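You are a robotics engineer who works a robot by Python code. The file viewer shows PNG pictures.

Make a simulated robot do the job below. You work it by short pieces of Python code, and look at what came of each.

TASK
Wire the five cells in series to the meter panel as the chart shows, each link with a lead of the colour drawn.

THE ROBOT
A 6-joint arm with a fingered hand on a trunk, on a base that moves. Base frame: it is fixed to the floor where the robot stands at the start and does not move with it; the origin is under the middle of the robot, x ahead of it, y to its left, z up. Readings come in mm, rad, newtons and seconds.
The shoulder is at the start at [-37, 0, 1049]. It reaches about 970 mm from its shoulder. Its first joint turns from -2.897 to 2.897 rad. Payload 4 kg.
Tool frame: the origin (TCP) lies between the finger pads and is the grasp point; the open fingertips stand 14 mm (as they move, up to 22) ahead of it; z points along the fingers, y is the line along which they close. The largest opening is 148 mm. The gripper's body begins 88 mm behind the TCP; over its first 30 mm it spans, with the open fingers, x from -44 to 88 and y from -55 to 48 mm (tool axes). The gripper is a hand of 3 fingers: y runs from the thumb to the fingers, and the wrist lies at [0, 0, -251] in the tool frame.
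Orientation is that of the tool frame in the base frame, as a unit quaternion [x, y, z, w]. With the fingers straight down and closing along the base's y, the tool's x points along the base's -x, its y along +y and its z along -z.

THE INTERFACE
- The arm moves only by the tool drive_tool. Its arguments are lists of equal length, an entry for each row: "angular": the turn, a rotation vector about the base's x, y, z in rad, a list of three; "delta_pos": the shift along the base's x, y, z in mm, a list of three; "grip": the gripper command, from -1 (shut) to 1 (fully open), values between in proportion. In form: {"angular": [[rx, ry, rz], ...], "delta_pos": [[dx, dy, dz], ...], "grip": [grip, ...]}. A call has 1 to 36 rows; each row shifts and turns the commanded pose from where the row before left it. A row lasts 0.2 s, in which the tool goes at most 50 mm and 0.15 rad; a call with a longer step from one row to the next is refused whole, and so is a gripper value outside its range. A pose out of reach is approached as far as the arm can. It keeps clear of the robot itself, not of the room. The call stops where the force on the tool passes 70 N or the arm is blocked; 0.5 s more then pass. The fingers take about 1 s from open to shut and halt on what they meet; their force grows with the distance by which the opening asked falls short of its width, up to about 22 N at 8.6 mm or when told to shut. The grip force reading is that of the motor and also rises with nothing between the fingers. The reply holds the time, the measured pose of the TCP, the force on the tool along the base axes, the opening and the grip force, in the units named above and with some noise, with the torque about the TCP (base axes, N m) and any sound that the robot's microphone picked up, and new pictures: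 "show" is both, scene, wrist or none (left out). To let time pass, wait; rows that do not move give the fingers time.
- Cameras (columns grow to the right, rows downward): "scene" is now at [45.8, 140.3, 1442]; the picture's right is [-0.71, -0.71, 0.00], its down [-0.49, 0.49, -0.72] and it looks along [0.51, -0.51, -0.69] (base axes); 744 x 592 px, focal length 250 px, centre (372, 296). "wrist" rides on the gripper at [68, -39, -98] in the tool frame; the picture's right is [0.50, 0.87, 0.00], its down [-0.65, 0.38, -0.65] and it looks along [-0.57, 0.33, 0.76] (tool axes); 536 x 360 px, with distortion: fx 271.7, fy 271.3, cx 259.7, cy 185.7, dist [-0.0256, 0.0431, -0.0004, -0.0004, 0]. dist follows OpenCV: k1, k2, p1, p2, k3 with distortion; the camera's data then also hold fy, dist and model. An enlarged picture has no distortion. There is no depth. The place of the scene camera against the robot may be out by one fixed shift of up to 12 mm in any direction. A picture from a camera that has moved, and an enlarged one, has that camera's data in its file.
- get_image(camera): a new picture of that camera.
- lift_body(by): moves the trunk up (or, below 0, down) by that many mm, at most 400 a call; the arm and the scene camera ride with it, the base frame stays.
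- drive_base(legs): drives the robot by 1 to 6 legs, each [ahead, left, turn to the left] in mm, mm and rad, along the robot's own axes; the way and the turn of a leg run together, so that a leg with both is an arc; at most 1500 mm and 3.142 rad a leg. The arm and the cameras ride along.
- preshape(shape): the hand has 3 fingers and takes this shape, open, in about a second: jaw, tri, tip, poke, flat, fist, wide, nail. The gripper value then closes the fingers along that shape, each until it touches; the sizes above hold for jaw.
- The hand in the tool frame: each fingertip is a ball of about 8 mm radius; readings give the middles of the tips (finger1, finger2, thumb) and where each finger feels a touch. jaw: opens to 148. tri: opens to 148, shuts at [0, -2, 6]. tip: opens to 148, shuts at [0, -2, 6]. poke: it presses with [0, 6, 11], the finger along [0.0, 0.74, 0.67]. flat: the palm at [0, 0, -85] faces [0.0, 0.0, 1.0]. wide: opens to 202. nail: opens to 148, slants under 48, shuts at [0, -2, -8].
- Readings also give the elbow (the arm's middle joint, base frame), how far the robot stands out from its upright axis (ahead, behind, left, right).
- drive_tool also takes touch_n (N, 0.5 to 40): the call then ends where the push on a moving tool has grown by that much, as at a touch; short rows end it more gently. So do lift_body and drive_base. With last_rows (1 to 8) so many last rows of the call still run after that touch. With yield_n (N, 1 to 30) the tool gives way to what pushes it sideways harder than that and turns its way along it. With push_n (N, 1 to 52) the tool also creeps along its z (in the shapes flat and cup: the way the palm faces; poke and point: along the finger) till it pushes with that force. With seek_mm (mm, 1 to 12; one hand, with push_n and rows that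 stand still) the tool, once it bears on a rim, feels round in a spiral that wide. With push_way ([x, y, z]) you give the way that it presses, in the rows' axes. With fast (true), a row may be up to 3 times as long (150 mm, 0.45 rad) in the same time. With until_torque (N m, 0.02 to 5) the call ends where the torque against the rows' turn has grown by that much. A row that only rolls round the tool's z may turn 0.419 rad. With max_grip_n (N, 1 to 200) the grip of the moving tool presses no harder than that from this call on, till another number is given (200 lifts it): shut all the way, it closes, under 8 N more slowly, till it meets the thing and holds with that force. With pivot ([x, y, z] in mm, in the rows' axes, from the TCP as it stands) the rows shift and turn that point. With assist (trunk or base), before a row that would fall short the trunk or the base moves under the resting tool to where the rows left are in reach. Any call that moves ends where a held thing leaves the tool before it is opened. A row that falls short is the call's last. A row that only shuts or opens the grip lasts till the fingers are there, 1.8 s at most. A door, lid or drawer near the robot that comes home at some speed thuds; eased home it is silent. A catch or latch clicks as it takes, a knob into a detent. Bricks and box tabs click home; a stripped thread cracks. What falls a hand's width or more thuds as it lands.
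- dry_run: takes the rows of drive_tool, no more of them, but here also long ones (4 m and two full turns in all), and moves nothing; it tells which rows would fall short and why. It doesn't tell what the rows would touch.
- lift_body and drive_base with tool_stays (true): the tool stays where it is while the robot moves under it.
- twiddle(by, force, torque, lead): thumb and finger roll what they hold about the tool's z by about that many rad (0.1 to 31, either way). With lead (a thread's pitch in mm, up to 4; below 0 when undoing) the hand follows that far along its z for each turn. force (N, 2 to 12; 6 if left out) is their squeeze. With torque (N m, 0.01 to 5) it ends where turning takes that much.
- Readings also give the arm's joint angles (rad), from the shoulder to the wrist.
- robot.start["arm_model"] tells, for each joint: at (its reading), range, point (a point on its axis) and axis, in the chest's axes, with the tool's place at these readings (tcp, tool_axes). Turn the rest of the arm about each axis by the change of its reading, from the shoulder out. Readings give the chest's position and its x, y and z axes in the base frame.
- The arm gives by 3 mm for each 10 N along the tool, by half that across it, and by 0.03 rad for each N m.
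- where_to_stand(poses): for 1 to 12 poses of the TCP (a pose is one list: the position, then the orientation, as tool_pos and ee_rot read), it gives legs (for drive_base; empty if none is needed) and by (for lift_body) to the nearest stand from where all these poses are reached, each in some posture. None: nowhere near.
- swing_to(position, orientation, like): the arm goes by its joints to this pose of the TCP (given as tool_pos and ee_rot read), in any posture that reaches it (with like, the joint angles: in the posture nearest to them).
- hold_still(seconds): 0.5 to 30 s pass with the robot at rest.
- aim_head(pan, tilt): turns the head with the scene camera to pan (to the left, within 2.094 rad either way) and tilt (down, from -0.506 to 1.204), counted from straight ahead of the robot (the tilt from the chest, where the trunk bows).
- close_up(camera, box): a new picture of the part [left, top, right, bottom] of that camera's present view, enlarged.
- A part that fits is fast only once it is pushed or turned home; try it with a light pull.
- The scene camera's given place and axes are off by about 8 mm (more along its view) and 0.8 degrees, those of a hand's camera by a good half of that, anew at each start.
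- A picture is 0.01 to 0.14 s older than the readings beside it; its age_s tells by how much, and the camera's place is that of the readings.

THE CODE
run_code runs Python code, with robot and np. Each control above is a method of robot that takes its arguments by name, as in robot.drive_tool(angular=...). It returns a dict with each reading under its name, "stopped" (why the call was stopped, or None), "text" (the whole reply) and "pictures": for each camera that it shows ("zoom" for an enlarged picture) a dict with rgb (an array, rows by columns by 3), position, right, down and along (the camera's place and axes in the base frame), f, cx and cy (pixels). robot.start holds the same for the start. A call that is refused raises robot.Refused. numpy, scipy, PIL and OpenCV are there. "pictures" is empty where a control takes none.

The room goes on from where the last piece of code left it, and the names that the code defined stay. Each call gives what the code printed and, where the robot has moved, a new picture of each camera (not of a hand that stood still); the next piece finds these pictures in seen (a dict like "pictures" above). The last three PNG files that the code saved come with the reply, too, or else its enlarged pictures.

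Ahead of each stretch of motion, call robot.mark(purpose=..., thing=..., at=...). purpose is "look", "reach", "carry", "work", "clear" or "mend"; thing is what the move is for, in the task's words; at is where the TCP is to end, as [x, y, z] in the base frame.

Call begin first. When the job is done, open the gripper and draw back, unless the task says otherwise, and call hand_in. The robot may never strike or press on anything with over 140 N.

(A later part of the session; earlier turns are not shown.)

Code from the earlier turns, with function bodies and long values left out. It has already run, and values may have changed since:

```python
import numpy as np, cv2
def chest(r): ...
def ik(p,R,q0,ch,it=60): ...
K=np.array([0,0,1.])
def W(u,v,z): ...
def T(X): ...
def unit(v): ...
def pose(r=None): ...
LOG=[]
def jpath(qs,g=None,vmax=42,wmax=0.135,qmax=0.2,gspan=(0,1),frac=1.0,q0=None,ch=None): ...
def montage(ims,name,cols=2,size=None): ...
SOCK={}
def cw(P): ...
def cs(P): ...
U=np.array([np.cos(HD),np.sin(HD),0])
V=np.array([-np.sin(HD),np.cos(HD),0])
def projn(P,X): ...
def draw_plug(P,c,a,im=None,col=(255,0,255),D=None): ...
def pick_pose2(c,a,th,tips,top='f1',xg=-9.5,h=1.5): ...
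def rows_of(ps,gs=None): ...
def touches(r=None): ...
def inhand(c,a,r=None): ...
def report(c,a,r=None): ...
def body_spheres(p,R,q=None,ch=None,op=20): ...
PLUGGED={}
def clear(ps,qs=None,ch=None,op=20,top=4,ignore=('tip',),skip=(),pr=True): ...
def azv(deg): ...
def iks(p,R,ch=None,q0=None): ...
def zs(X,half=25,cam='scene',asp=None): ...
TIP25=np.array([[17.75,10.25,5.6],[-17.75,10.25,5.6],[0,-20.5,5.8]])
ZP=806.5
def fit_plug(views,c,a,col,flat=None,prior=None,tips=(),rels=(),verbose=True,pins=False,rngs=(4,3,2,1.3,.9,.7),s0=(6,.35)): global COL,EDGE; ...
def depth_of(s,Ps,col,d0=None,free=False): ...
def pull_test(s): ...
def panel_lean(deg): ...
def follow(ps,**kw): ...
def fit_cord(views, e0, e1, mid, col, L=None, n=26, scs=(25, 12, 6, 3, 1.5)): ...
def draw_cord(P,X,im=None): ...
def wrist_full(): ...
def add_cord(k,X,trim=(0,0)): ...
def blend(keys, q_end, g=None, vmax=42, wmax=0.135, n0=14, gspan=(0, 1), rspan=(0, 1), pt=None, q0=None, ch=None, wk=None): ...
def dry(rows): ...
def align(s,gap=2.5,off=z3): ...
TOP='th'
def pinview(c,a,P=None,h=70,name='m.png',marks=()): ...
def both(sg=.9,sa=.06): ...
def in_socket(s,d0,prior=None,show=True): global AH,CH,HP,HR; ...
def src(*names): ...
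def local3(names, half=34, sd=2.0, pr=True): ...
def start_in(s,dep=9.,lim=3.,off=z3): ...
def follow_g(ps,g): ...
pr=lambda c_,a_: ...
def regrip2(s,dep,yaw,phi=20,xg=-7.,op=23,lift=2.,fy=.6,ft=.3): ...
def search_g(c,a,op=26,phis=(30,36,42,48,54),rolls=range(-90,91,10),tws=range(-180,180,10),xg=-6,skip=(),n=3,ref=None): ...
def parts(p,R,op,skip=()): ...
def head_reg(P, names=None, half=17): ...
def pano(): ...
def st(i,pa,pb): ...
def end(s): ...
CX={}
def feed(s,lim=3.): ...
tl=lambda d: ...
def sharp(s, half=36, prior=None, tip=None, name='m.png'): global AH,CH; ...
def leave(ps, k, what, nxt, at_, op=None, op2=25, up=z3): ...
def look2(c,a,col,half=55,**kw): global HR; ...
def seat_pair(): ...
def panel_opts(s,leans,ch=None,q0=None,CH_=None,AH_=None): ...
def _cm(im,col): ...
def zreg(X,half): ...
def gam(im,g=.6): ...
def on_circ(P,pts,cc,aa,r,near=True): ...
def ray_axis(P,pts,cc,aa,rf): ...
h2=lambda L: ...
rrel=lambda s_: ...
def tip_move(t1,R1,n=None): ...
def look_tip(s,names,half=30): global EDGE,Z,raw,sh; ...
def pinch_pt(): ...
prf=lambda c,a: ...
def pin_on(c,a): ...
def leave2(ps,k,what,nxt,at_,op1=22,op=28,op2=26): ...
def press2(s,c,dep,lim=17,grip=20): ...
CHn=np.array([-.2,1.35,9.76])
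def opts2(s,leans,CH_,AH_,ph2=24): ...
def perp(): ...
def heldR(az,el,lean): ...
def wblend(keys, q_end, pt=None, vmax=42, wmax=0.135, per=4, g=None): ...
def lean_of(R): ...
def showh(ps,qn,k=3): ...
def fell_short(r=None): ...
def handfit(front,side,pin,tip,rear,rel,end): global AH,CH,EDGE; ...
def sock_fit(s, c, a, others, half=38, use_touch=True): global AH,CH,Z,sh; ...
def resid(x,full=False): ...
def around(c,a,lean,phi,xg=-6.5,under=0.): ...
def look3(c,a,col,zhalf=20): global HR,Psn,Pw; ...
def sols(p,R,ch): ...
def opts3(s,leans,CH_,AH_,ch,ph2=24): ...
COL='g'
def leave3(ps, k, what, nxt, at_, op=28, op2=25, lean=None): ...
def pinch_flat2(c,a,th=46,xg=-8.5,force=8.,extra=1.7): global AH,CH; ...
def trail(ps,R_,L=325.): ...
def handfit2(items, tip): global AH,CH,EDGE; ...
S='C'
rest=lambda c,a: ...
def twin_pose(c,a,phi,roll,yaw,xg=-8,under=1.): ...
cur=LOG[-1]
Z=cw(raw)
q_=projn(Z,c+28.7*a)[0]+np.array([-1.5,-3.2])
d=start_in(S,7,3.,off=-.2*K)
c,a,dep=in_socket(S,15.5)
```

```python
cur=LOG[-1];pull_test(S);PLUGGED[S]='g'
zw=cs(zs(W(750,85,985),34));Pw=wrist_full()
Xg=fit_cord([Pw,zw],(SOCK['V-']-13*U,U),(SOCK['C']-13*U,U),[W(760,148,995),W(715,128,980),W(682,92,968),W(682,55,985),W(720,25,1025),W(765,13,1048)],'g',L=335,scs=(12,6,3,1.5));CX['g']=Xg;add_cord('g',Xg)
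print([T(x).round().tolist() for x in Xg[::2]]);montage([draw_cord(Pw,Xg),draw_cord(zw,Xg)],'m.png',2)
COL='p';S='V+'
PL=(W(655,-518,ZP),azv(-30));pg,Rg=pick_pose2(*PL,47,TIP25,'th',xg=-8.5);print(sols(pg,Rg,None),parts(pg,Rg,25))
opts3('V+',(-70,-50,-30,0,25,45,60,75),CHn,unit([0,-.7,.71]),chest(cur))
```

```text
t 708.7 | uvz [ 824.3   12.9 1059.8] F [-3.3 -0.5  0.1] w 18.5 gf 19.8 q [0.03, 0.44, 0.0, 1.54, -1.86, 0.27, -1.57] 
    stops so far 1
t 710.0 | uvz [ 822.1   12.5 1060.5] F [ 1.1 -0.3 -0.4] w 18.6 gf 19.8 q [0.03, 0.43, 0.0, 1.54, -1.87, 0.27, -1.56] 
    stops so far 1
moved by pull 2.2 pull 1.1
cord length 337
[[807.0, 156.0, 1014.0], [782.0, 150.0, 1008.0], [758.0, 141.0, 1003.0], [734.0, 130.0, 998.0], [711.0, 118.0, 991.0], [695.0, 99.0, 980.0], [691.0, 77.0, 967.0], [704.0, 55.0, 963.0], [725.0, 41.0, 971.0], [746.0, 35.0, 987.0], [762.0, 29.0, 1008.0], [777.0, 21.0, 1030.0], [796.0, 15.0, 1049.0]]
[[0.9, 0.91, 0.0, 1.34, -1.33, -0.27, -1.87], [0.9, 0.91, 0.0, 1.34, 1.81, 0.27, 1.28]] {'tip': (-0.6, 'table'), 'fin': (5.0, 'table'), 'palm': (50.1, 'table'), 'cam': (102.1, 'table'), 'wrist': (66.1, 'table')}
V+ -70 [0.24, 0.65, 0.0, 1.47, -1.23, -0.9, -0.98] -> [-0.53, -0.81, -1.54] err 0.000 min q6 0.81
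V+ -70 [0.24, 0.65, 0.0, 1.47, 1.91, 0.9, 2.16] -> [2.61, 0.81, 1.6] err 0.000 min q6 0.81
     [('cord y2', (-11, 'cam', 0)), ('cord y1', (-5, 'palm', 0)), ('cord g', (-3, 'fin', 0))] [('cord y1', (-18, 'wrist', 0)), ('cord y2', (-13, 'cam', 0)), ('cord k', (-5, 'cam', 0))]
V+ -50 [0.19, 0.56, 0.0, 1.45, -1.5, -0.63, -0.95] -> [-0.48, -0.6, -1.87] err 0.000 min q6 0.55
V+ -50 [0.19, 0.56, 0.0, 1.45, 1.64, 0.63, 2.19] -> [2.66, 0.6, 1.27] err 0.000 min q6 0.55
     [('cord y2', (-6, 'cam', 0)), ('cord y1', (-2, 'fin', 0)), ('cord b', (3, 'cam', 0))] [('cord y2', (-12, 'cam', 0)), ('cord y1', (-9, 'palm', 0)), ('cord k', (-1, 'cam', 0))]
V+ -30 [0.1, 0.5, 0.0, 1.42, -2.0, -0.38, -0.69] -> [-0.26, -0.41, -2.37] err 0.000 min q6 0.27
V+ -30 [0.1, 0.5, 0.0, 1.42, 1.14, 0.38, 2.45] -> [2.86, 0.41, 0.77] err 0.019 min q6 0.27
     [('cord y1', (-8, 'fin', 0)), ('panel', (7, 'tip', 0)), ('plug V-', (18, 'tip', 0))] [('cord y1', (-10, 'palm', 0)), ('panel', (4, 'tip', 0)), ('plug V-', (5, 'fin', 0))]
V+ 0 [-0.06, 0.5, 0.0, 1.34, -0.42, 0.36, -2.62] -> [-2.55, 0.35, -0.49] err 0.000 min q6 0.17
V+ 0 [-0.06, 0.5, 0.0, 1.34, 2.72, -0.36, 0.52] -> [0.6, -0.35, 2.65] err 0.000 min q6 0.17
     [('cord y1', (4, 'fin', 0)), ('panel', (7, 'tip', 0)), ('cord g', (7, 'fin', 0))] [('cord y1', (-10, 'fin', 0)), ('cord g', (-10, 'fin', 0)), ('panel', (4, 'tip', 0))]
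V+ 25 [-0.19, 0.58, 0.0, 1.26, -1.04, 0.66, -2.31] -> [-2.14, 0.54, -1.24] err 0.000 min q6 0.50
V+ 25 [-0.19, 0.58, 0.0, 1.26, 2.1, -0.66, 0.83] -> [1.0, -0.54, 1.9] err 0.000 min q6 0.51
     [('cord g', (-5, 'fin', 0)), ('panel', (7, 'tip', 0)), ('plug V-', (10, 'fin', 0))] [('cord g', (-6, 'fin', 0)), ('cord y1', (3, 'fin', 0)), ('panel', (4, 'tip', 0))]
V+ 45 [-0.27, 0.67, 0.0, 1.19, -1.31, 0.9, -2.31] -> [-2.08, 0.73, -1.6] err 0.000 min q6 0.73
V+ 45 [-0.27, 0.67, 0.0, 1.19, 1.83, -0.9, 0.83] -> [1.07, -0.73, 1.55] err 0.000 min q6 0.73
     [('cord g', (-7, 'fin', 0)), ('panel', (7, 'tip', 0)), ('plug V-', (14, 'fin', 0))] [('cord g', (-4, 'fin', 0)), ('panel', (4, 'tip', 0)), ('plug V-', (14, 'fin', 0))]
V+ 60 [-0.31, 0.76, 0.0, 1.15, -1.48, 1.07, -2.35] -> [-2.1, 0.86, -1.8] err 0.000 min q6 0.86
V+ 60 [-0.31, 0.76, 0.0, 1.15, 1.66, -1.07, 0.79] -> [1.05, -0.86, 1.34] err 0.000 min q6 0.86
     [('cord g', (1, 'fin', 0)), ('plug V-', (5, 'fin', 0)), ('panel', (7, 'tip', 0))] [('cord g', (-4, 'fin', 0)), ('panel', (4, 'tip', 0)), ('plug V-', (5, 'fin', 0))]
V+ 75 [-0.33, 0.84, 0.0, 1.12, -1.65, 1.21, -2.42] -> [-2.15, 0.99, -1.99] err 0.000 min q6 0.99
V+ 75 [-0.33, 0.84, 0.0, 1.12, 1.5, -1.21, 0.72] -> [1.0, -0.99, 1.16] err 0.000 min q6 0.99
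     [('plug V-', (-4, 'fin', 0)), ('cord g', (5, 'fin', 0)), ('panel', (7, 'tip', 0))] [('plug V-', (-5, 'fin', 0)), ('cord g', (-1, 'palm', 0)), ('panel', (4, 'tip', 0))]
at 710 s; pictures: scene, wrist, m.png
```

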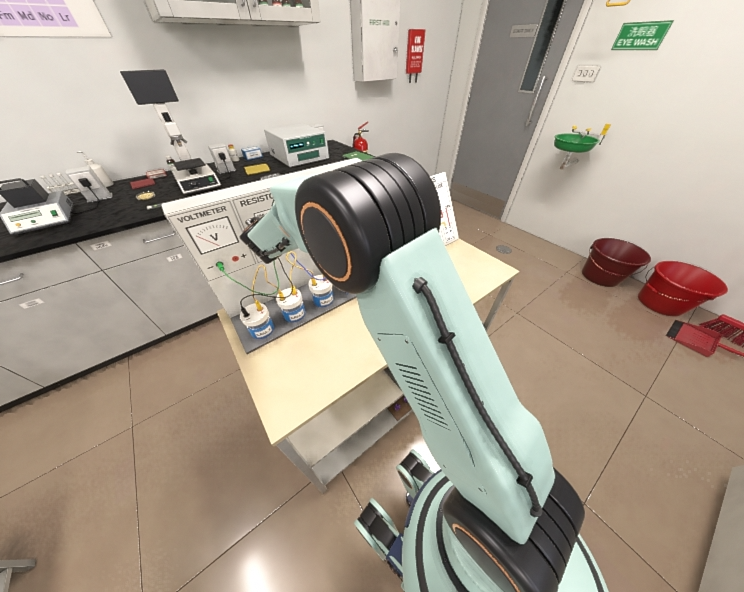

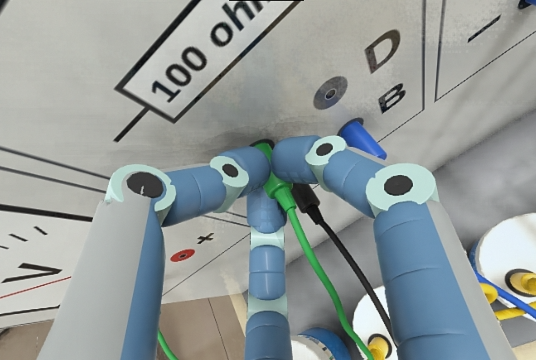

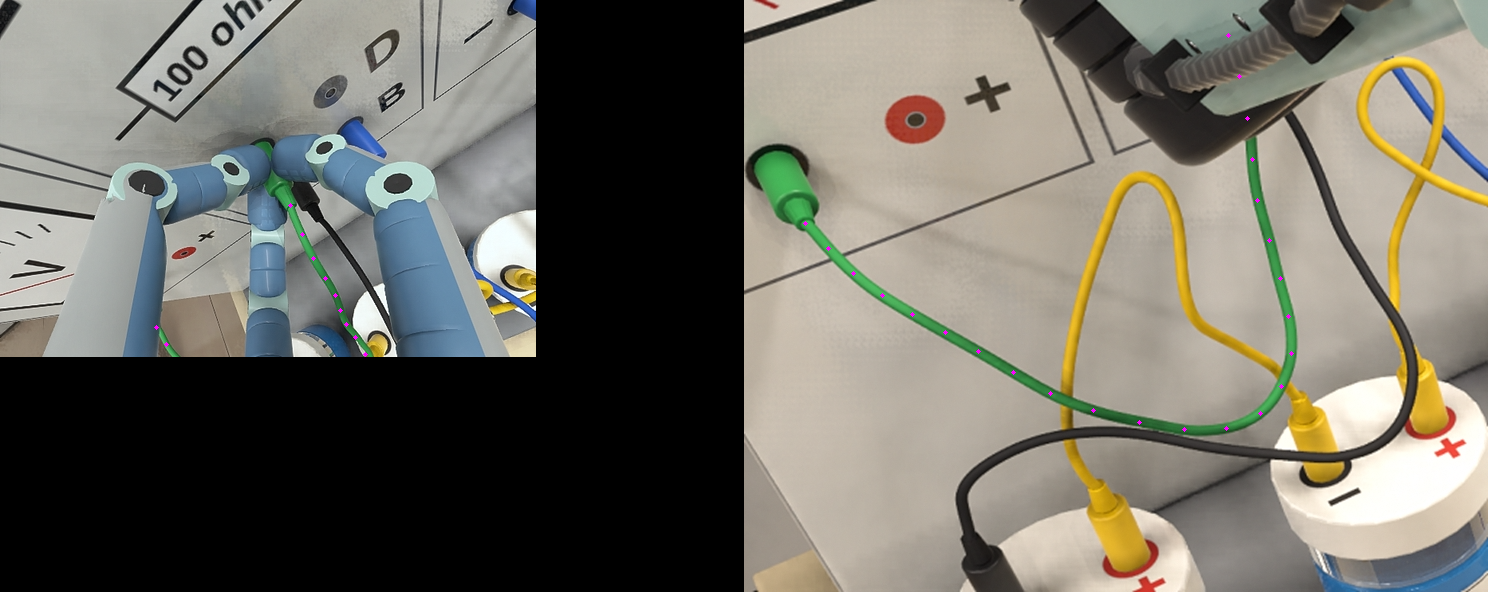

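```python
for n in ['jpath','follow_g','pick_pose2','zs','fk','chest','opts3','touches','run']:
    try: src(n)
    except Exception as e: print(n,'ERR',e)
r=robot.get_image(camera='scene')
from PIL import Image
im=r['pictures']['scene']['rgb'];Image.fromarray(im).resize((1488,1184),Image.BICUBIC).save('s.png')
print(T(r['pictures']['scene']['position']),r['pictures']['scene']['along'])
cur=LOG[-1];print(cur['joint angles'],T(pose()[0]))
```

```text
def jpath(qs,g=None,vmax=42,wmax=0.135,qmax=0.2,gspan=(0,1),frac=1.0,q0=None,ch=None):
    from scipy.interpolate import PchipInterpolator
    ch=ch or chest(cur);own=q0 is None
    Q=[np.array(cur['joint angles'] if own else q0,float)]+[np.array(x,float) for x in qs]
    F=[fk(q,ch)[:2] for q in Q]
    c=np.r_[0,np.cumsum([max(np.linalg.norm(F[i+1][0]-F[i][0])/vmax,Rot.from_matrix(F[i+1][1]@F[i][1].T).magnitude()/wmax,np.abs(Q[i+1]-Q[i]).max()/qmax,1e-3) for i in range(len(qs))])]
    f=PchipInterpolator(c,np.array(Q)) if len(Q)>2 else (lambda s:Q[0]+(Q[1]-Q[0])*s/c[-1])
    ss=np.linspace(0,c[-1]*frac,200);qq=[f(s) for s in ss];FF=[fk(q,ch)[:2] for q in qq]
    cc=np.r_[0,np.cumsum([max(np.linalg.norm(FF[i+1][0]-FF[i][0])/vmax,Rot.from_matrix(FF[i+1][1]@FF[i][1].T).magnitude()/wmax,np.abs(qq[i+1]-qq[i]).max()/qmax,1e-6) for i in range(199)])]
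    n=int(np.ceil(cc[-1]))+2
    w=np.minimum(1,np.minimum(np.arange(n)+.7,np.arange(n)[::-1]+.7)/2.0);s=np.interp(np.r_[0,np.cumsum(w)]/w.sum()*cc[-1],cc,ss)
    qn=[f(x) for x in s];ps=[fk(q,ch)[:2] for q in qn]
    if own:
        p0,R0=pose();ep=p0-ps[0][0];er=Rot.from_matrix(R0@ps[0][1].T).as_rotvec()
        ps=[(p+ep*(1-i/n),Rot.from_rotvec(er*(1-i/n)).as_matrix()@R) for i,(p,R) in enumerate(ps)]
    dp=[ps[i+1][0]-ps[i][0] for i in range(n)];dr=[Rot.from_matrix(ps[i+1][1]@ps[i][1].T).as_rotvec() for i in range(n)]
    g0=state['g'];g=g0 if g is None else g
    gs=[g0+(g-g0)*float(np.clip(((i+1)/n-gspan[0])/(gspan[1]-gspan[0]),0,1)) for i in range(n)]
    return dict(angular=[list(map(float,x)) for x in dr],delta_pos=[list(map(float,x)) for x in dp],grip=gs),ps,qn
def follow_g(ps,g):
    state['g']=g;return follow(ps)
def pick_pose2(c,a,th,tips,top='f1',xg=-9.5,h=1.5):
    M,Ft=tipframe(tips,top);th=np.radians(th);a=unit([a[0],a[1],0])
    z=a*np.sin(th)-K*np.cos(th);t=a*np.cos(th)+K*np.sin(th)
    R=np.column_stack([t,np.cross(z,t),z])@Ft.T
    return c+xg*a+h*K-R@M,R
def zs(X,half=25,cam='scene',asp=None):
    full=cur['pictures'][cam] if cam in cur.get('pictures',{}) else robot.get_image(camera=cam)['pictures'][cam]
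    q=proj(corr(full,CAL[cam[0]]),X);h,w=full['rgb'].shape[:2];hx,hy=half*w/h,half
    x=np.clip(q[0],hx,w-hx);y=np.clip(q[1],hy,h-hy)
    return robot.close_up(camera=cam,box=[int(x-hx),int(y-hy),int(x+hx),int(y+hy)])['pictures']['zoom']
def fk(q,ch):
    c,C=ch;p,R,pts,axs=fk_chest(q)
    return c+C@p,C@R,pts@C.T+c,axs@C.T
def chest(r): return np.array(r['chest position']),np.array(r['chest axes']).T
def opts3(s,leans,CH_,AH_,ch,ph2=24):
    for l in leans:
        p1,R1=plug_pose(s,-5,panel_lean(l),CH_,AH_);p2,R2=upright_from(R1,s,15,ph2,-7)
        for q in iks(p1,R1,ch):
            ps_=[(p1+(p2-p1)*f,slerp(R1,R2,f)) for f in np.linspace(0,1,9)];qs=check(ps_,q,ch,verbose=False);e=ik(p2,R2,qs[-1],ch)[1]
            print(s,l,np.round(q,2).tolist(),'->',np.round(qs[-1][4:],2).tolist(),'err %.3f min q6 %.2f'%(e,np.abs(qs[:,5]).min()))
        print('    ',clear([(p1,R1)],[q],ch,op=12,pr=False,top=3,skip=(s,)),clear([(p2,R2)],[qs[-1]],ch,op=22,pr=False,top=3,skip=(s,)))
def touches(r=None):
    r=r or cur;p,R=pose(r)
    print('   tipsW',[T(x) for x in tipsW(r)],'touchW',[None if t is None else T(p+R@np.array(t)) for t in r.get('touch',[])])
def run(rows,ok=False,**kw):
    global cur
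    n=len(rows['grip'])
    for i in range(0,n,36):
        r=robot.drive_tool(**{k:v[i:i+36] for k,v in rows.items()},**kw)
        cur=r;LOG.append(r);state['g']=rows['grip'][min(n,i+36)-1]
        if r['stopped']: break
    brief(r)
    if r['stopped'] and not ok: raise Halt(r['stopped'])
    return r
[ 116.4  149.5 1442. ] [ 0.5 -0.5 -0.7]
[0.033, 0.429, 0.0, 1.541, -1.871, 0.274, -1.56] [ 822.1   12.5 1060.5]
at 710 s; pictures: s.png
```

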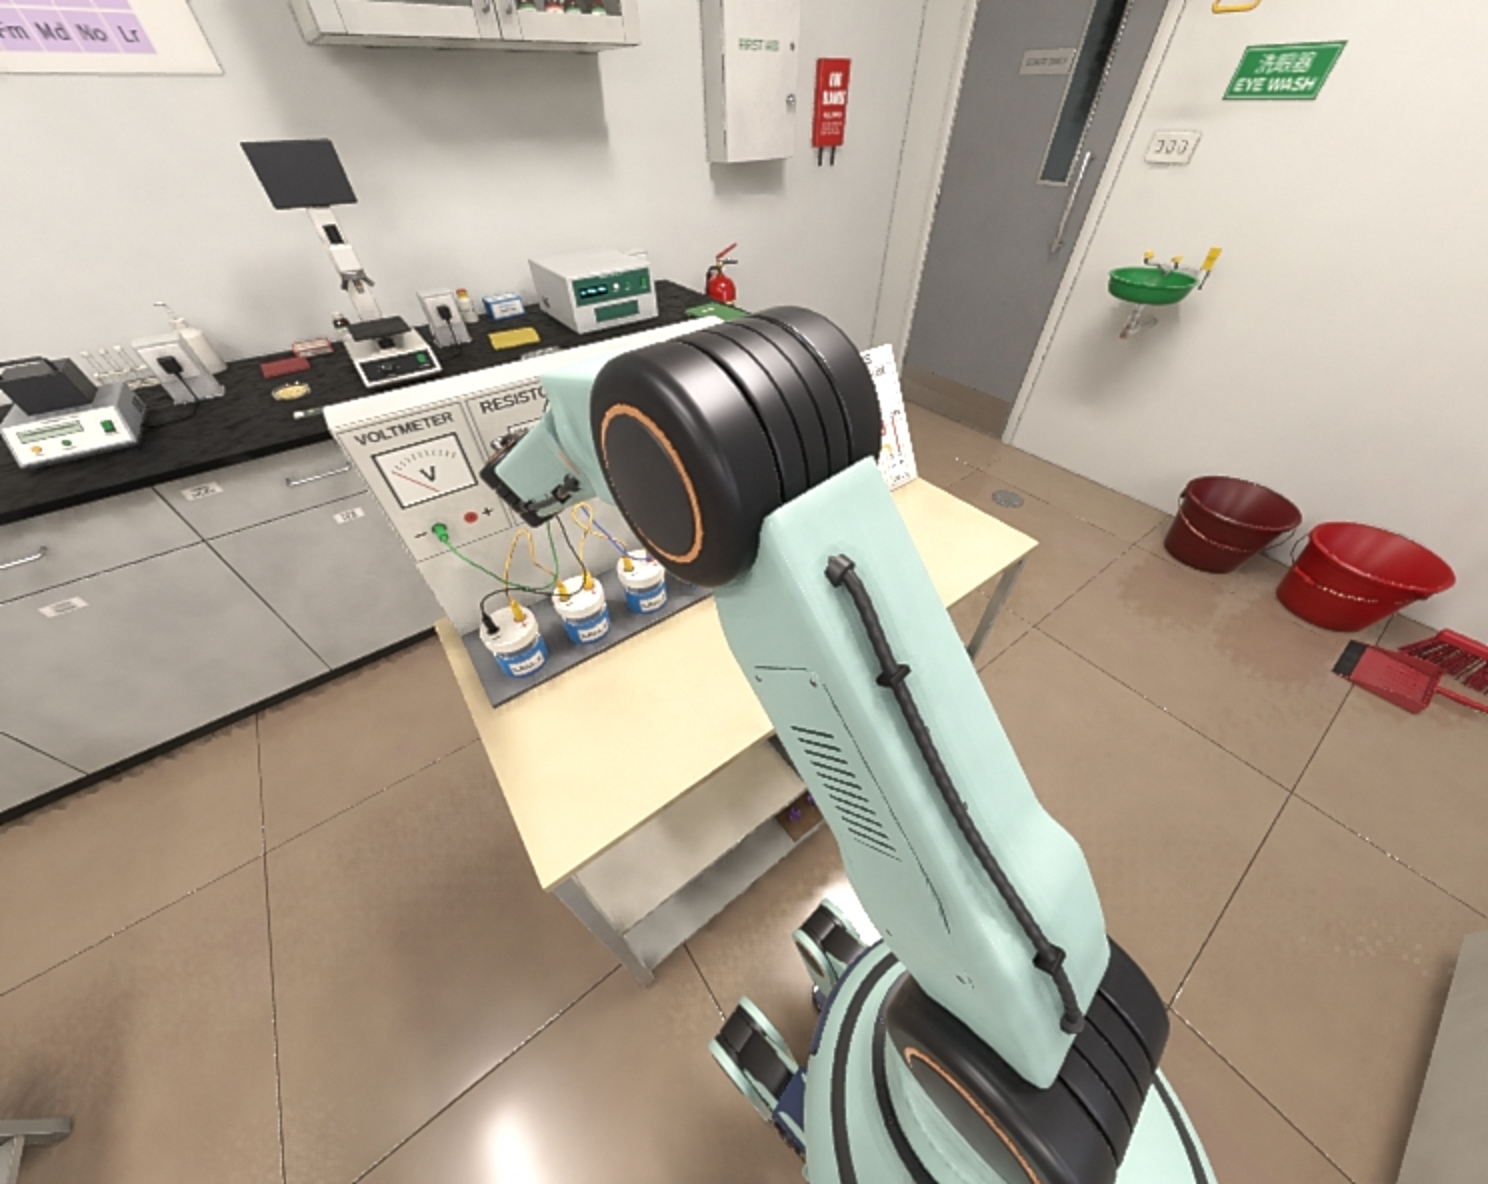

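```python
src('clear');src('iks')
ch=chest(cur);p0,R0=pose()
print('tool z',T(R0[:,2])-T(np.zeros(3)) if False else np.round([R0[:,2]@U,R0[:,2]@V,R0[:,2]@K],2),'tool y',np.round([R0[:,1]@U,R0[:,1]@V,R0[:,1]@K],2))
print('pg',T(pg))
for q in iks(pg+60*K,Rg,ch): print(np.round(q,2))
```

```text
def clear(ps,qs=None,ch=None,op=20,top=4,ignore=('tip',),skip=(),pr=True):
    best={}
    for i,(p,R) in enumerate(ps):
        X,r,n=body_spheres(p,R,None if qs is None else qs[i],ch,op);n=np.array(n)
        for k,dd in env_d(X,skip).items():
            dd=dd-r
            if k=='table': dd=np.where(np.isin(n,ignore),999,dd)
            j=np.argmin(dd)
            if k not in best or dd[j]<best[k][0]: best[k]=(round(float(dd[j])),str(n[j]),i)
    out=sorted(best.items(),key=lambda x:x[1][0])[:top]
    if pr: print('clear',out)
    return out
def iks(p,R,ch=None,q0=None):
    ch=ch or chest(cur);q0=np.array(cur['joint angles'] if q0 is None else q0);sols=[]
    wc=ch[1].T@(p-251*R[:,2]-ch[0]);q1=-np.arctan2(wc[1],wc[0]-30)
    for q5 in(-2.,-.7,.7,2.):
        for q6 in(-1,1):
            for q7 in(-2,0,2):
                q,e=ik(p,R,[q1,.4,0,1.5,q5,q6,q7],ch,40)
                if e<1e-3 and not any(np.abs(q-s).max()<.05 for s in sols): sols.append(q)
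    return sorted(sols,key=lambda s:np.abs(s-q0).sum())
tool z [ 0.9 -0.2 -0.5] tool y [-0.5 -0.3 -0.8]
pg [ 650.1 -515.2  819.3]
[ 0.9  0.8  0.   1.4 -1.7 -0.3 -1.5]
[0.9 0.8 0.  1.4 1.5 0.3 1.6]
at 710 s; pictures: none, as the robot has not moved
```

```python
cur=LOG[-1];ch=chest(cur);p0,R0=pose()
qh=[q for q in iks(pg+70*K,Rg,ch) if q[5]<0][0];print(np.round(qh,2).tolist())
keys=[W(803,21,1066),W(765,30,1085),W(700,-20,1105),W(645,-190,1070),W(625,-400,975)]
rows,ps,qn=blend(keys,qh,wk=None)
print(len(ps))
for (p,R),q in zip(ps,qn): print(T(p),np.round(q,2).tolist())
clear(ps[2:],qn[2:],ch,op=28,top=6,skip=('C',))
dry(rows_of([pose()]+ps[1:]))
```

```text
[0.91, 0.79, 0.0, 1.36, -1.72, -0.28, -1.47]
21
[ 822.1   12.5 1060.5] [0.03, 0.43, 0.0, 1.54, -1.87, 0.27, -1.56]
[ 811.    19.2 1064.6] [0.03, 0.4, 0.0, 1.58, -1.87, 0.26, -1.56]
[ 781.3   27.7 1075.9] [0.02, 0.31, 0.0, 1.68, -1.86, 0.24, -1.55]
[ 746.3   22.4 1090.8] [0.03, 0.21, 0.0, 1.78, -1.85, 0.21, -1.55]
[ 715.6    2.2 1101.4] [0.07, 0.12, 0.0, 1.87, -1.85, 0.18, -1.54]
[ 693.4  -29.3 1104. ] [0.13, 0.06, 0.0, 1.94, -1.84, 0.15, -1.54]
[ 677.   -64.1 1099.9] [0.2, 0.04, 0.0, 1.97, -1.83, 0.11, -1.54]
[ 664.1  -99.6 1091. ] [0.27, 0.03, 0.0, 2.0, -1.82, 0.09, -1.53]
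[ 655.4 -137.  1085.9] [0.34, 0.04, 0.0, 2.0, -1.81, 0.06, -1.53]
[ 646.6 -172.8 1073.9] [0.41, 0.06, 0.0, 2.0, -1.81, 0.03, -1.52]
[ 641.4 -209.9 1063.6] [0.48, 0.1, 0.0, 1.98, -1.8, -0.0, -1.52]
[ 636.5 -246.2 1050.7] [0.55, 0.14, 0.0, 1.95, -1.79, -0.03, -1.51]
[ 632.2 -281.8 1035.9] [0.61, 0.19, 0.0, 1.91, -1.78, -0.06, -1.51]
[ 628.6 -316.9 1019.6] [0.67, 0.25, 0.0, 1.87, -1.77, -0.09, -1.5]
[ 626.1 -351.4 1001.9] [0.73, 0.32, 0.0, 1.82, -1.77, -0.12, -1.5]
[ 624.7 -385.5  983.3] [0.78, 0.4, 0.0, 1.76, -1.76, -0.15, -1.49]
[ 625.7 -418.7  963.3] [0.82, 0.48, 0.0, 1.69, -1.75, -0.18, -1.49]
[ 630.4 -450.5  941.6] [0.86, 0.57, 0.0, 1.6, -1.74, -0.21, -1.48]
[ 638.3 -480.7  918.4] [0.88, 0.67, 0.0, 1.5, -1.73, -0.24, -1.48]
[ 646.3 -505.4  898. ] [0.9, 0.75, 0.0, 1.4, -1.73, -0.27, -1.47]
[ 650.1 -515.2  889.3] [0.91, 0.79, 0.0, 1.36, -1.72, -0.28, -1.47]
clear [('cord y1', (18, 'fin', 0)), ('cord g', (18, 'tip', 0)), ('panel', (37, 'tip', 0)), ('cord y2', (40, 'fin', 0)), ('cord r1', (41, 'tip', 14)), ('cord k', (47, 'tip', 0))]
dry: every row is in reach
at 710 s; pictures: scene, wrist
```

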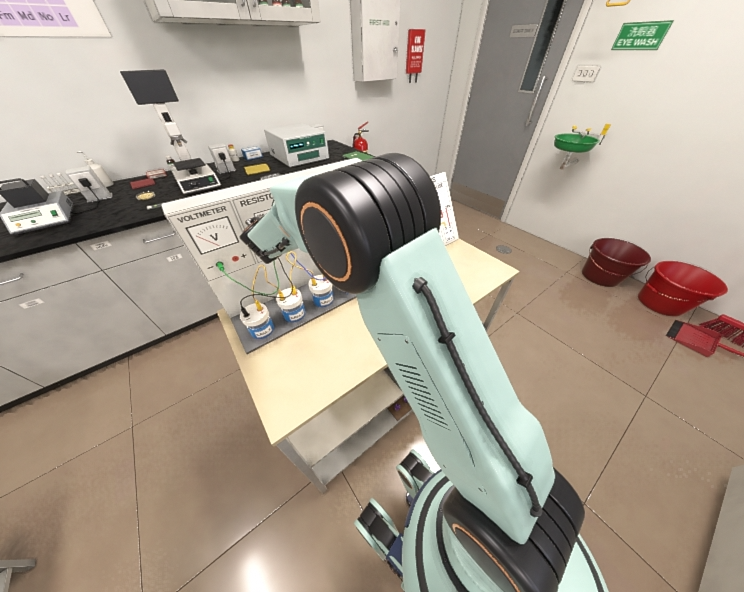

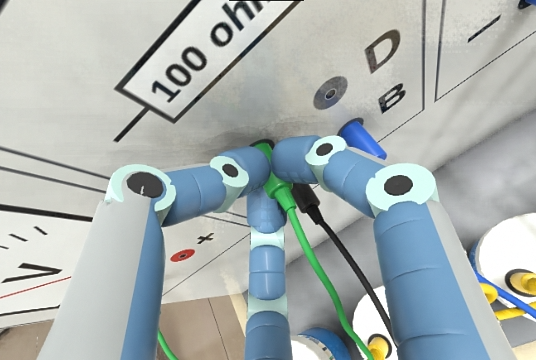

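```python
qh=[q for q in iks(pg+55*K,Rg,ch) if q[5]<0][0]
rows,ps,qn=blend(keys,qh,wk=None)
assert dry(rows_of([pose()]+ps[1:]))
leave3(ps,3,'green lead at C','purple lead',pg,op=28,op2=24.5)
print(fell_short(),np.round(cur['joint angles'],2).tolist(),T(pose()[0]))
```

```text
dry: every row is in reach
t 710.9 | uvz [ 822.4   13.1 1060.1] F [1.4 0.  0.3] w 22.2 gf 0.0 q [0.03, 0.43, 0.0, 1.54, -1.87, 0.28, -1.56] 
    stops so far 1
   tipsW [array([ 822.9,   -1.1, 1059.6]), array([ 822.8,   22.2, 1048. ]), array([ 829.6,   16. , 1067. ])] touchW [array([ 822.4,    4.6, 1056.5]), array([ 822.1,   17. , 1050.5]), array([ 829.1,   13.4, 1061.7])]
t 712.5 | uvz [ 745.1   25.4 1092.2] F [-0.9 -1.2  0.3] w 29.4 gf 0.1 q [0.03, 0.2, 0.0, 1.78, -1.8, 0.21, -1.6] 
    stops so far 1
t 716.5 | uvz [ 649.4 -516.7  875.1] F [-0.1  0.7  0. ] w 25.6 gf 0.1 q [0.91, 0.82, 0.0, 1.36, -1.64, -0.27, -1.57] 
    stops so far 1
False [0.91, 0.82, 0.0, 1.36, -1.64, -0.27, -1.57] [ 649.4 -516.7  875.1]
at 716 s; pictures: scene, wrist
```

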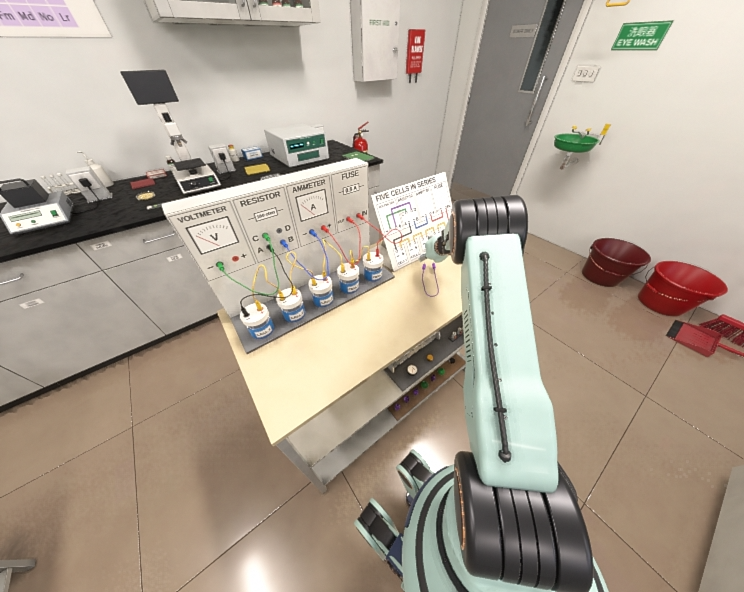

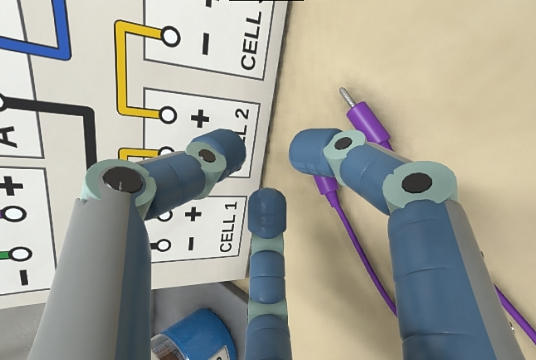

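```python
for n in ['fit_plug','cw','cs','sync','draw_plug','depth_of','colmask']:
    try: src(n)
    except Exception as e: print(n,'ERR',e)
Z=zs(W(640,-530,806),24)
Z2=zs(W(830,5,1035),24)
montage([Z['rgb'],Z2['rgb']],'m.png',2)
```

```text
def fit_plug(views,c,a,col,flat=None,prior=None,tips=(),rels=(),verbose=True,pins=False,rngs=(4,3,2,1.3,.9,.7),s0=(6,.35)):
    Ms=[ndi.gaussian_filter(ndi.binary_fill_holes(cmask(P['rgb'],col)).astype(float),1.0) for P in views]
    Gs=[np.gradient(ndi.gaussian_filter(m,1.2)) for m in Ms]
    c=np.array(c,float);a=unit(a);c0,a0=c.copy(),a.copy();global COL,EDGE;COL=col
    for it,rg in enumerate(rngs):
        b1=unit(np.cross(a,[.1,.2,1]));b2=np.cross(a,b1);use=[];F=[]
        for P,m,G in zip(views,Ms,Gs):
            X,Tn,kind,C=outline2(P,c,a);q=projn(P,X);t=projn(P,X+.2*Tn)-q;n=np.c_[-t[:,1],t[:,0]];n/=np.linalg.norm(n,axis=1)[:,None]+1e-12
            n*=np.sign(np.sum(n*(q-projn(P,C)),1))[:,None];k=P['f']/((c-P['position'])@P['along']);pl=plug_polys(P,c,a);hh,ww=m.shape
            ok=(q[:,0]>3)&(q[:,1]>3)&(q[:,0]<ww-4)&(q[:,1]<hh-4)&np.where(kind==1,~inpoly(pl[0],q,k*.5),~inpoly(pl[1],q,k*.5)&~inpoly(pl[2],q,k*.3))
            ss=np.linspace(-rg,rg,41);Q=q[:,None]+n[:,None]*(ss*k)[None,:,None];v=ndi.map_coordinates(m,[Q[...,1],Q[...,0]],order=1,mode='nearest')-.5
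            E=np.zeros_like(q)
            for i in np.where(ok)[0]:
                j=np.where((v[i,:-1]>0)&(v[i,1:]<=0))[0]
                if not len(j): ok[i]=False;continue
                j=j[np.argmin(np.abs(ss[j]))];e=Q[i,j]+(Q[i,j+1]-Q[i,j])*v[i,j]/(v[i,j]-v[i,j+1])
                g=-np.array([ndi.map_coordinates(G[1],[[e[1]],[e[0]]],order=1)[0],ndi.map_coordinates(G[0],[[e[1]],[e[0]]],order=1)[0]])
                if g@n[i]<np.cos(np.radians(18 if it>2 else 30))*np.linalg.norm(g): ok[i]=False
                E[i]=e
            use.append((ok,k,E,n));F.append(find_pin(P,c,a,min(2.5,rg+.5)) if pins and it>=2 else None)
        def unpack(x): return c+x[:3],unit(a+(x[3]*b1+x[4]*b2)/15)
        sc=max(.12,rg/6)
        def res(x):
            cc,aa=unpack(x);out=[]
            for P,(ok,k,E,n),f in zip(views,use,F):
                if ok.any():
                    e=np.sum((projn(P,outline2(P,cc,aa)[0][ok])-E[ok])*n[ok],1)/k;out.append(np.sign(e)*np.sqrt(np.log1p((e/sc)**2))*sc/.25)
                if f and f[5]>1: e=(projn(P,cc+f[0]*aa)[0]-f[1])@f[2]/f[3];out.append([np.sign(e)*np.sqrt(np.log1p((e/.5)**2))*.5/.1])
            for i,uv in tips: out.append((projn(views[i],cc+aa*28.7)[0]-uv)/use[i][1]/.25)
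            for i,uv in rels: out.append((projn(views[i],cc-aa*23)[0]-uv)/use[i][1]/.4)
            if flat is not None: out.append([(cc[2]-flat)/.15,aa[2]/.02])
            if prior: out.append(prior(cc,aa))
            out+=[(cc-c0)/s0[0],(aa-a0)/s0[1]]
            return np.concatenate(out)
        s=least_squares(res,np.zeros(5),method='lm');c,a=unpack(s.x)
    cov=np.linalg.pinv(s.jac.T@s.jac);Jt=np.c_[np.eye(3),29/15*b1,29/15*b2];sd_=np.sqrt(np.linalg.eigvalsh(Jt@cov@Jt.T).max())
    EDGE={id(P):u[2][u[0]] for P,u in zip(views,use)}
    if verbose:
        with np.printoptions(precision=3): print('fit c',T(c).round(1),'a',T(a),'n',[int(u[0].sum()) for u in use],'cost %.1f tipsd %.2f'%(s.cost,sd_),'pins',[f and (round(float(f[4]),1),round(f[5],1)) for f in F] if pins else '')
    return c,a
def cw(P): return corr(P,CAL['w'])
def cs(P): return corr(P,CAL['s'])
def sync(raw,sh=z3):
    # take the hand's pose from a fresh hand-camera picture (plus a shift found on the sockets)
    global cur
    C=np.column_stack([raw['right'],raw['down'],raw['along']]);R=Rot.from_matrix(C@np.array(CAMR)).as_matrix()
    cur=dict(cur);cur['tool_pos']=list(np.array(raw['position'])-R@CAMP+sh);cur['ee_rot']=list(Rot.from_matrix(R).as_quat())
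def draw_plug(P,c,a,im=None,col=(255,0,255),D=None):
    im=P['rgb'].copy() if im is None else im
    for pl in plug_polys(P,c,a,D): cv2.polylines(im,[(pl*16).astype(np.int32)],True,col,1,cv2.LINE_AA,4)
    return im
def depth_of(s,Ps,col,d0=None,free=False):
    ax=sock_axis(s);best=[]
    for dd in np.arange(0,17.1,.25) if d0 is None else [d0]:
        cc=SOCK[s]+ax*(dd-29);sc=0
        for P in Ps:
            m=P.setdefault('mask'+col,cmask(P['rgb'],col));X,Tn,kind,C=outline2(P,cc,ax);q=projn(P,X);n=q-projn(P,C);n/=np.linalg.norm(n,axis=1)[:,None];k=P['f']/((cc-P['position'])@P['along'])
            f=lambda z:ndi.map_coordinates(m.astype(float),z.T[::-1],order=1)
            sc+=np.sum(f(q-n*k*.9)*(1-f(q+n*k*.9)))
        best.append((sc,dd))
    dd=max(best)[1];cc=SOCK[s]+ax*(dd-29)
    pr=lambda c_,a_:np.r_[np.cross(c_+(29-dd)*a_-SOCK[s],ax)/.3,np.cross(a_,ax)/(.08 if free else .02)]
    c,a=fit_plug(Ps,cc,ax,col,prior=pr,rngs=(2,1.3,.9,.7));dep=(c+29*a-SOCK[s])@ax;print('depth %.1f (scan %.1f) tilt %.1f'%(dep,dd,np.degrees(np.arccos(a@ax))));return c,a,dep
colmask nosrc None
at 716 s; pictures: m.png
```

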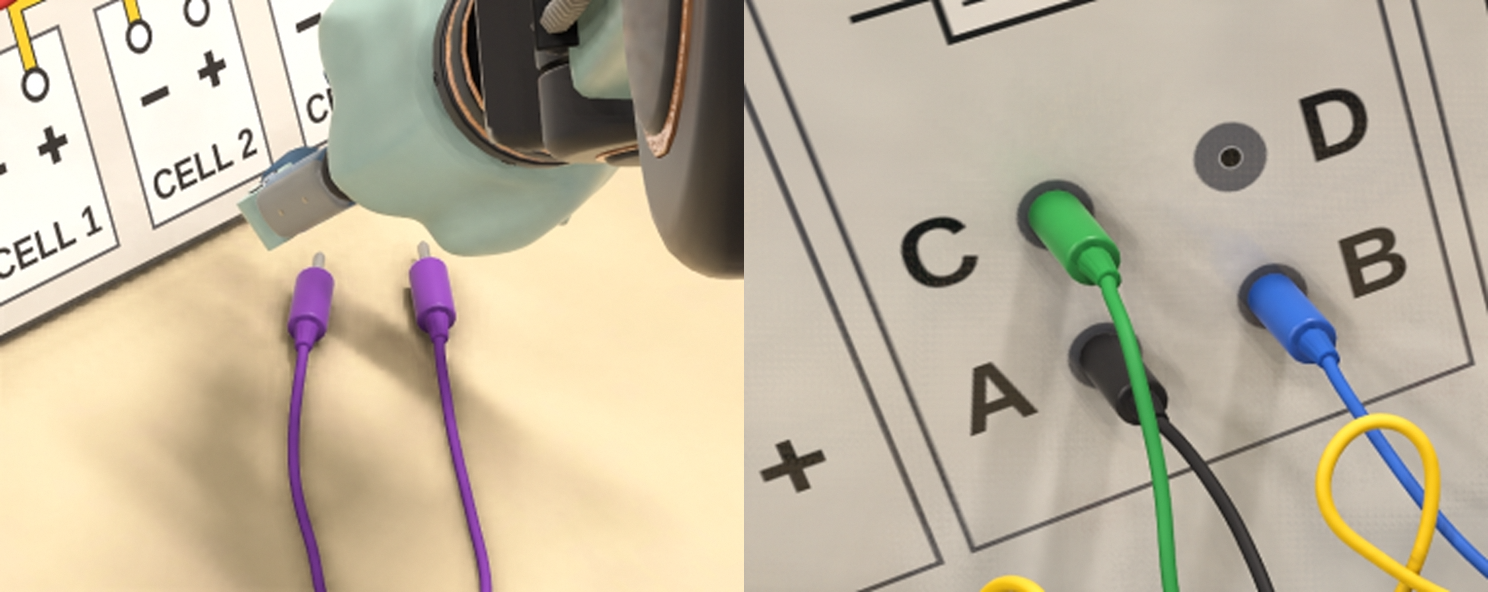

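```python
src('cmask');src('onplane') 
P=cs(Z)
def hitz(P,uv,z):
    d=P['along']+P['right']*(uv[0]-P['cx'])/P['f']+P['down']*(uv[1]-P['cy'])/P['f']
    return P['position']+d*(z-P['position'][2])/d[2]
res_=[]
for uvc,uvt in[((311,297),(319,252)),((433,288),(422,242))]:
    c=hitz(P,uvc,ZP);t=hitz(P,uvt,ZP);a=unit(t-c)
    c,a=fit_plug([P],c,a,'p',flat=ZP);print(T(c),np.degrees(np.arctan2(a@V,a@U)));res_.append((c,a))
im=draw_plug(P,*res_[0]);im=draw_plug(P,*res_[1],im=im)
HR=zs(res_[0][0],70,'wrist');Pw=cw(HR)
im2=draw_plug(Pw,*res_[0]);im2=draw_plug(Pw,*res_[1],im=im2)
montage([im,cv2.resize(im2,(744,500))],'m.png',2)
for s,col in[('C','g'),('A','k'),('B','b')]:
    try: depth_of(s,[cs(Z2)],col)
    except Exception as e: print(e)
COL='p'
```

```text
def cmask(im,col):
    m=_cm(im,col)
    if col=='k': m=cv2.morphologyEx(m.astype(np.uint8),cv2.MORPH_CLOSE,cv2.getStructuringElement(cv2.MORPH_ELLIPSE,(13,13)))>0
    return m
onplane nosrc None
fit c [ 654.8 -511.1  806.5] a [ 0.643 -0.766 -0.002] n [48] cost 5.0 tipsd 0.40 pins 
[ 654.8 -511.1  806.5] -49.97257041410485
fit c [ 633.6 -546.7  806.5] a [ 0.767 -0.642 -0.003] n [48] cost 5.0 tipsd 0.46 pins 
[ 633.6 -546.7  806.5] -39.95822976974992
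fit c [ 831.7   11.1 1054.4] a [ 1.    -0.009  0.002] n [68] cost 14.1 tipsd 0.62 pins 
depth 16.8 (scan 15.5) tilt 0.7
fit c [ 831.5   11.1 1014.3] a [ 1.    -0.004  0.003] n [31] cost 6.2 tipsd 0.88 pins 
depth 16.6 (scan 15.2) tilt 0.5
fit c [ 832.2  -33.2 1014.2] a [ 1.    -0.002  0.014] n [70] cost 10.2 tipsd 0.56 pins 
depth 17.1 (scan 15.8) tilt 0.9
at 716 s; pictures: m.png
```

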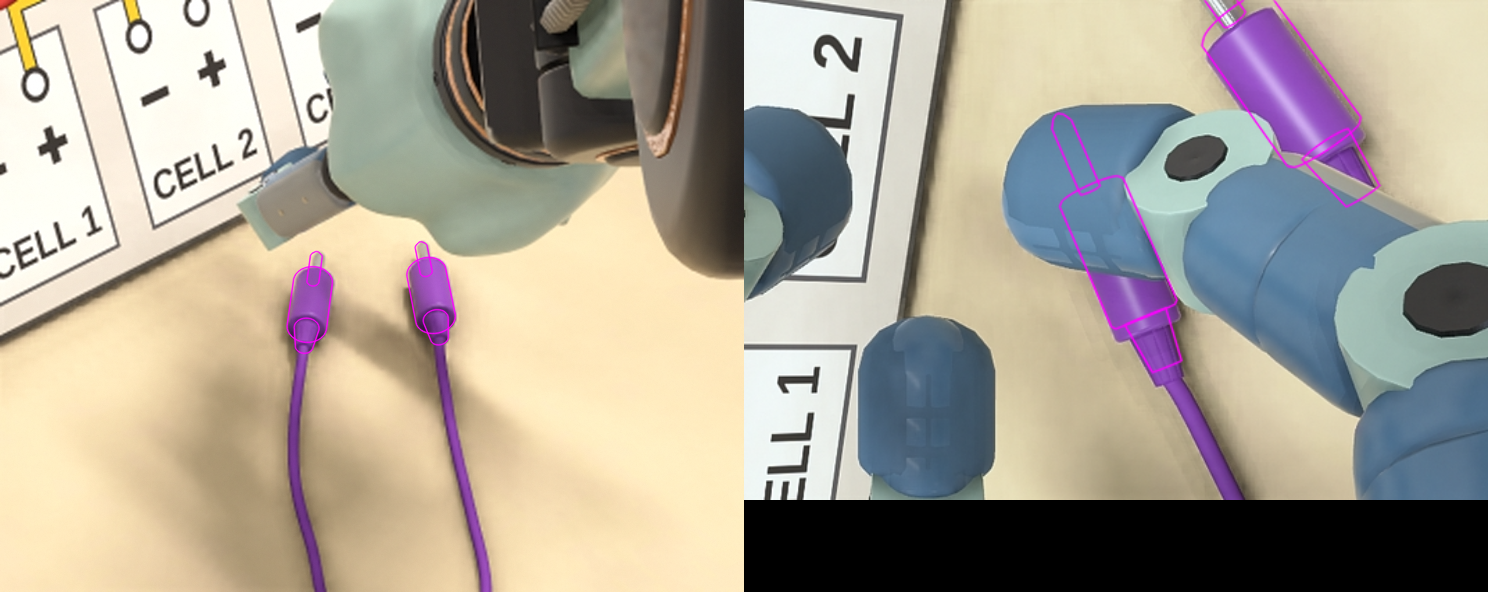

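```python
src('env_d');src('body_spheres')
print('chart edge',T(hitz(P,(0,338),800)),T(hitz(P,(240,218),800)))
c,a=res_[0];c=c-2.5*a;TW=res_[1]
pg,Rg=pick_pose2(c,a,46,TIP25,TOP,xg=-8.5)
q0=np.array(cur['joint angles']);qg,e=ik(pg,Rg,q0,ch);print(np.round(qg,2).tolist(),e)
for q in iks(pg,Rg,ch): print(np.round(q,2).tolist())
clear([(pg,Rg)],[qg],ch,op=25,top=5)
X,r,n=body_spheres(pg,Rg,qg,ch,25)
d=np.array([min(np.linalg.norm(x-(TW[0]+s*TW[1])) for s in(-23,-12,0,12,28))-6.5 for x in X])-r
j=np.argmin(d);print('twin',d[j],n[j])
```

```text
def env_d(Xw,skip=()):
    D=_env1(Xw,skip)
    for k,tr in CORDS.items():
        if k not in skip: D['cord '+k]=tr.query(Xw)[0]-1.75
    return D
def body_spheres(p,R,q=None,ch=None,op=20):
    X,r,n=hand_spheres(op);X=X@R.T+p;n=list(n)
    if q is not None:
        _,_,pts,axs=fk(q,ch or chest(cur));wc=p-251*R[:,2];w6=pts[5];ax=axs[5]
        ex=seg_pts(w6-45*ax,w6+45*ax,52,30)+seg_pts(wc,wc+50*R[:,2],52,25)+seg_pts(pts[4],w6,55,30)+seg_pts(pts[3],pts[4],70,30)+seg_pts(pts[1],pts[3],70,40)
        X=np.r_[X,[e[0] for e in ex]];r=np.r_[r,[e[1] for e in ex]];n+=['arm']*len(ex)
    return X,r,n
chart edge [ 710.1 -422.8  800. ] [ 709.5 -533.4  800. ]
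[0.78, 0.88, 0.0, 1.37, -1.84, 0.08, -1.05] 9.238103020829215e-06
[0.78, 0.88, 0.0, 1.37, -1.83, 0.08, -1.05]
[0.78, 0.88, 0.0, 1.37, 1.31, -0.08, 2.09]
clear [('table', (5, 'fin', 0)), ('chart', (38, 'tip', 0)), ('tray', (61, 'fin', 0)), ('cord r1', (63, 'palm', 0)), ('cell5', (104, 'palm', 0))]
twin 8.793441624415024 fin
at 716 s; pictures: none, as the robot has not moved
```

```python
for th in(46,43,40):
    pg_,Rg_=pick_pose2(c,a,th,TIP25,TOP,xg=-8.5);q=qg.copy()
    for h in(-4,0,10,22,35,55):
        q,e=ik(pg_+h*K,Rg_,q,ch);print(th,h,np.round(q,2).tolist(),round(e,4))
```

```text
46 -4 [0.78, 0.89, 0.0, 1.37, -1.89, 0.08, -0.99] 0.0
46 0 [0.78, 0.88, 0.0, 1.37, -1.84, 0.08, -1.05] 0.0
46 10 [0.78, 0.86, 0.0, 1.37, -1.67, 0.08, -1.22] 0.0001
46 22 [0.78, 0.84, 0.0, 1.38, -1.45, 0.08, -1.44] 0.0002
46 35 [0.79, 0.82, 0.0, 1.38, -1.2, 0.08, -1.7] 0.0001
46 55 [0.79, 0.78, 0.0, 1.38, -0.86, 0.09, -2.04] 0.0
43 -4 [0.78, 0.89, 0.0, 1.32, -0.79, 0.09, -2.1] 0.0
43 0 [0.79, 0.89, 0.0, 1.32, -0.74, 0.09, -2.15] 0.0
43 10 [0.79, 0.87, 0.0, 1.33, -0.64, 0.1, -2.26] 0.0
43 22 [0.79, 0.85, 0.0, 1.33, -0.53, 0.12, -2.36] 0.0
43 35 [0.79, 0.83, 0.0, 1.33, -0.44, 0.13, -2.45] 0.0
43 55 [0.8, 0.79, 0.0, 1.33, -0.34, 0.16, -2.56] 0.0
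40 -4 [0.79, 0.9, 0.0, 1.27, -0.29, 0.16, -2.6] 0.0
40 0 [0.79, 0.9, 0.0, 1.27, -0.28, 0.17, -2.62] 0.0001
40 10 [0.79, 0.88, 0.0, 1.28, -0.25, 0.18, -2.65] 0.0
40 22 [0.8, 0.86, 0.0, 1.28, -0.22, 0.2, -2.68] 0.0
40 35 [0.8, 0.84, 0.0, 1.28, -0.19, 0.22, -2.71] 0.0
40 55 [0.8, 0.81, 0.0, 1.28, -0.15, 0.25, -2.75] 0.0
at 716 s; pictures: none, as the robot has not moved
```

```python
cur=LOG[-1]
qh,e=ik(pg+22*K,Rg,np.array([0.78,0.84,0,1.38,-1.45,.08,-1.44]),ch)
rows,ps,qn=jpath([qh],vmax=16,wmax=.09)
for (p,R),q in zip(ps,qn): print(T(p),np.round(q,2).tolist())
clear(ps,qn,ch,op=25,top=3)
assert dry(rows_of([pose()]+ps[1:]))
robot.mark(purpose='reach',thing='purple lead',at=[float(x) for x in pg])
follow(ps);print(fell_short())
c2,a2,Pw=look2(c,a,'p')
print(T(c2-c))
```

```text
[ 649.4 -516.7  875.1] [0.91, 0.82, 0.0, 1.36, -1.64, -0.27, -1.57]
[ 650.4 -516.5  872.4] [0.9, 0.82, 0.0, 1.36, -1.62, -0.25, -1.56]
[ 652.4 -515.5  866.3] [0.88, 0.82, 0.0, 1.36, -1.58, -0.18, -1.53]
[ 653.3 -513.4  858.8] [0.85, 0.83, 0.0, 1.37, -1.54, -0.1, -1.51]
[ 652.5 -510.2  851.1] [0.82, 0.83, 0.0, 1.37, -1.5, -0.02, -1.48]
[ 650.7 -506.6  844.5] [0.79, 0.84, 0.0, 1.38, -1.46, 0.05, -1.45]
[ 649.4 -505.   841.5] [0.78, 0.84, 0.0, 1.38, -1.45, 0.08, -1.45]
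clear [('table', (27, 'fin', 6)), ('chart', (45, 'tip', 5)), ('cord r1', (54, 'palm', 6))]
dry: every row is in reach
t 718.1 | uvz [ 649.1 -508.7  841.4] F [-0.3  0.6 -0.1] w 25.6 gf 0.1 q [0.79, 0.85, 0.0, 1.37, -1.44, 0.07, -1.45] 
    stops so far 1
False
fit c [ 652.8 -509.9  806.5] a [ 0.617 -0.787  0.002] n [48] cost 3.0 tipsd 0.68 pins 
hand vs reading [0.7 0.2 0.2] az -52
[-0.4 -0.8 -0. ]
at 718 s; pictures: scene, wrist, m.png
```

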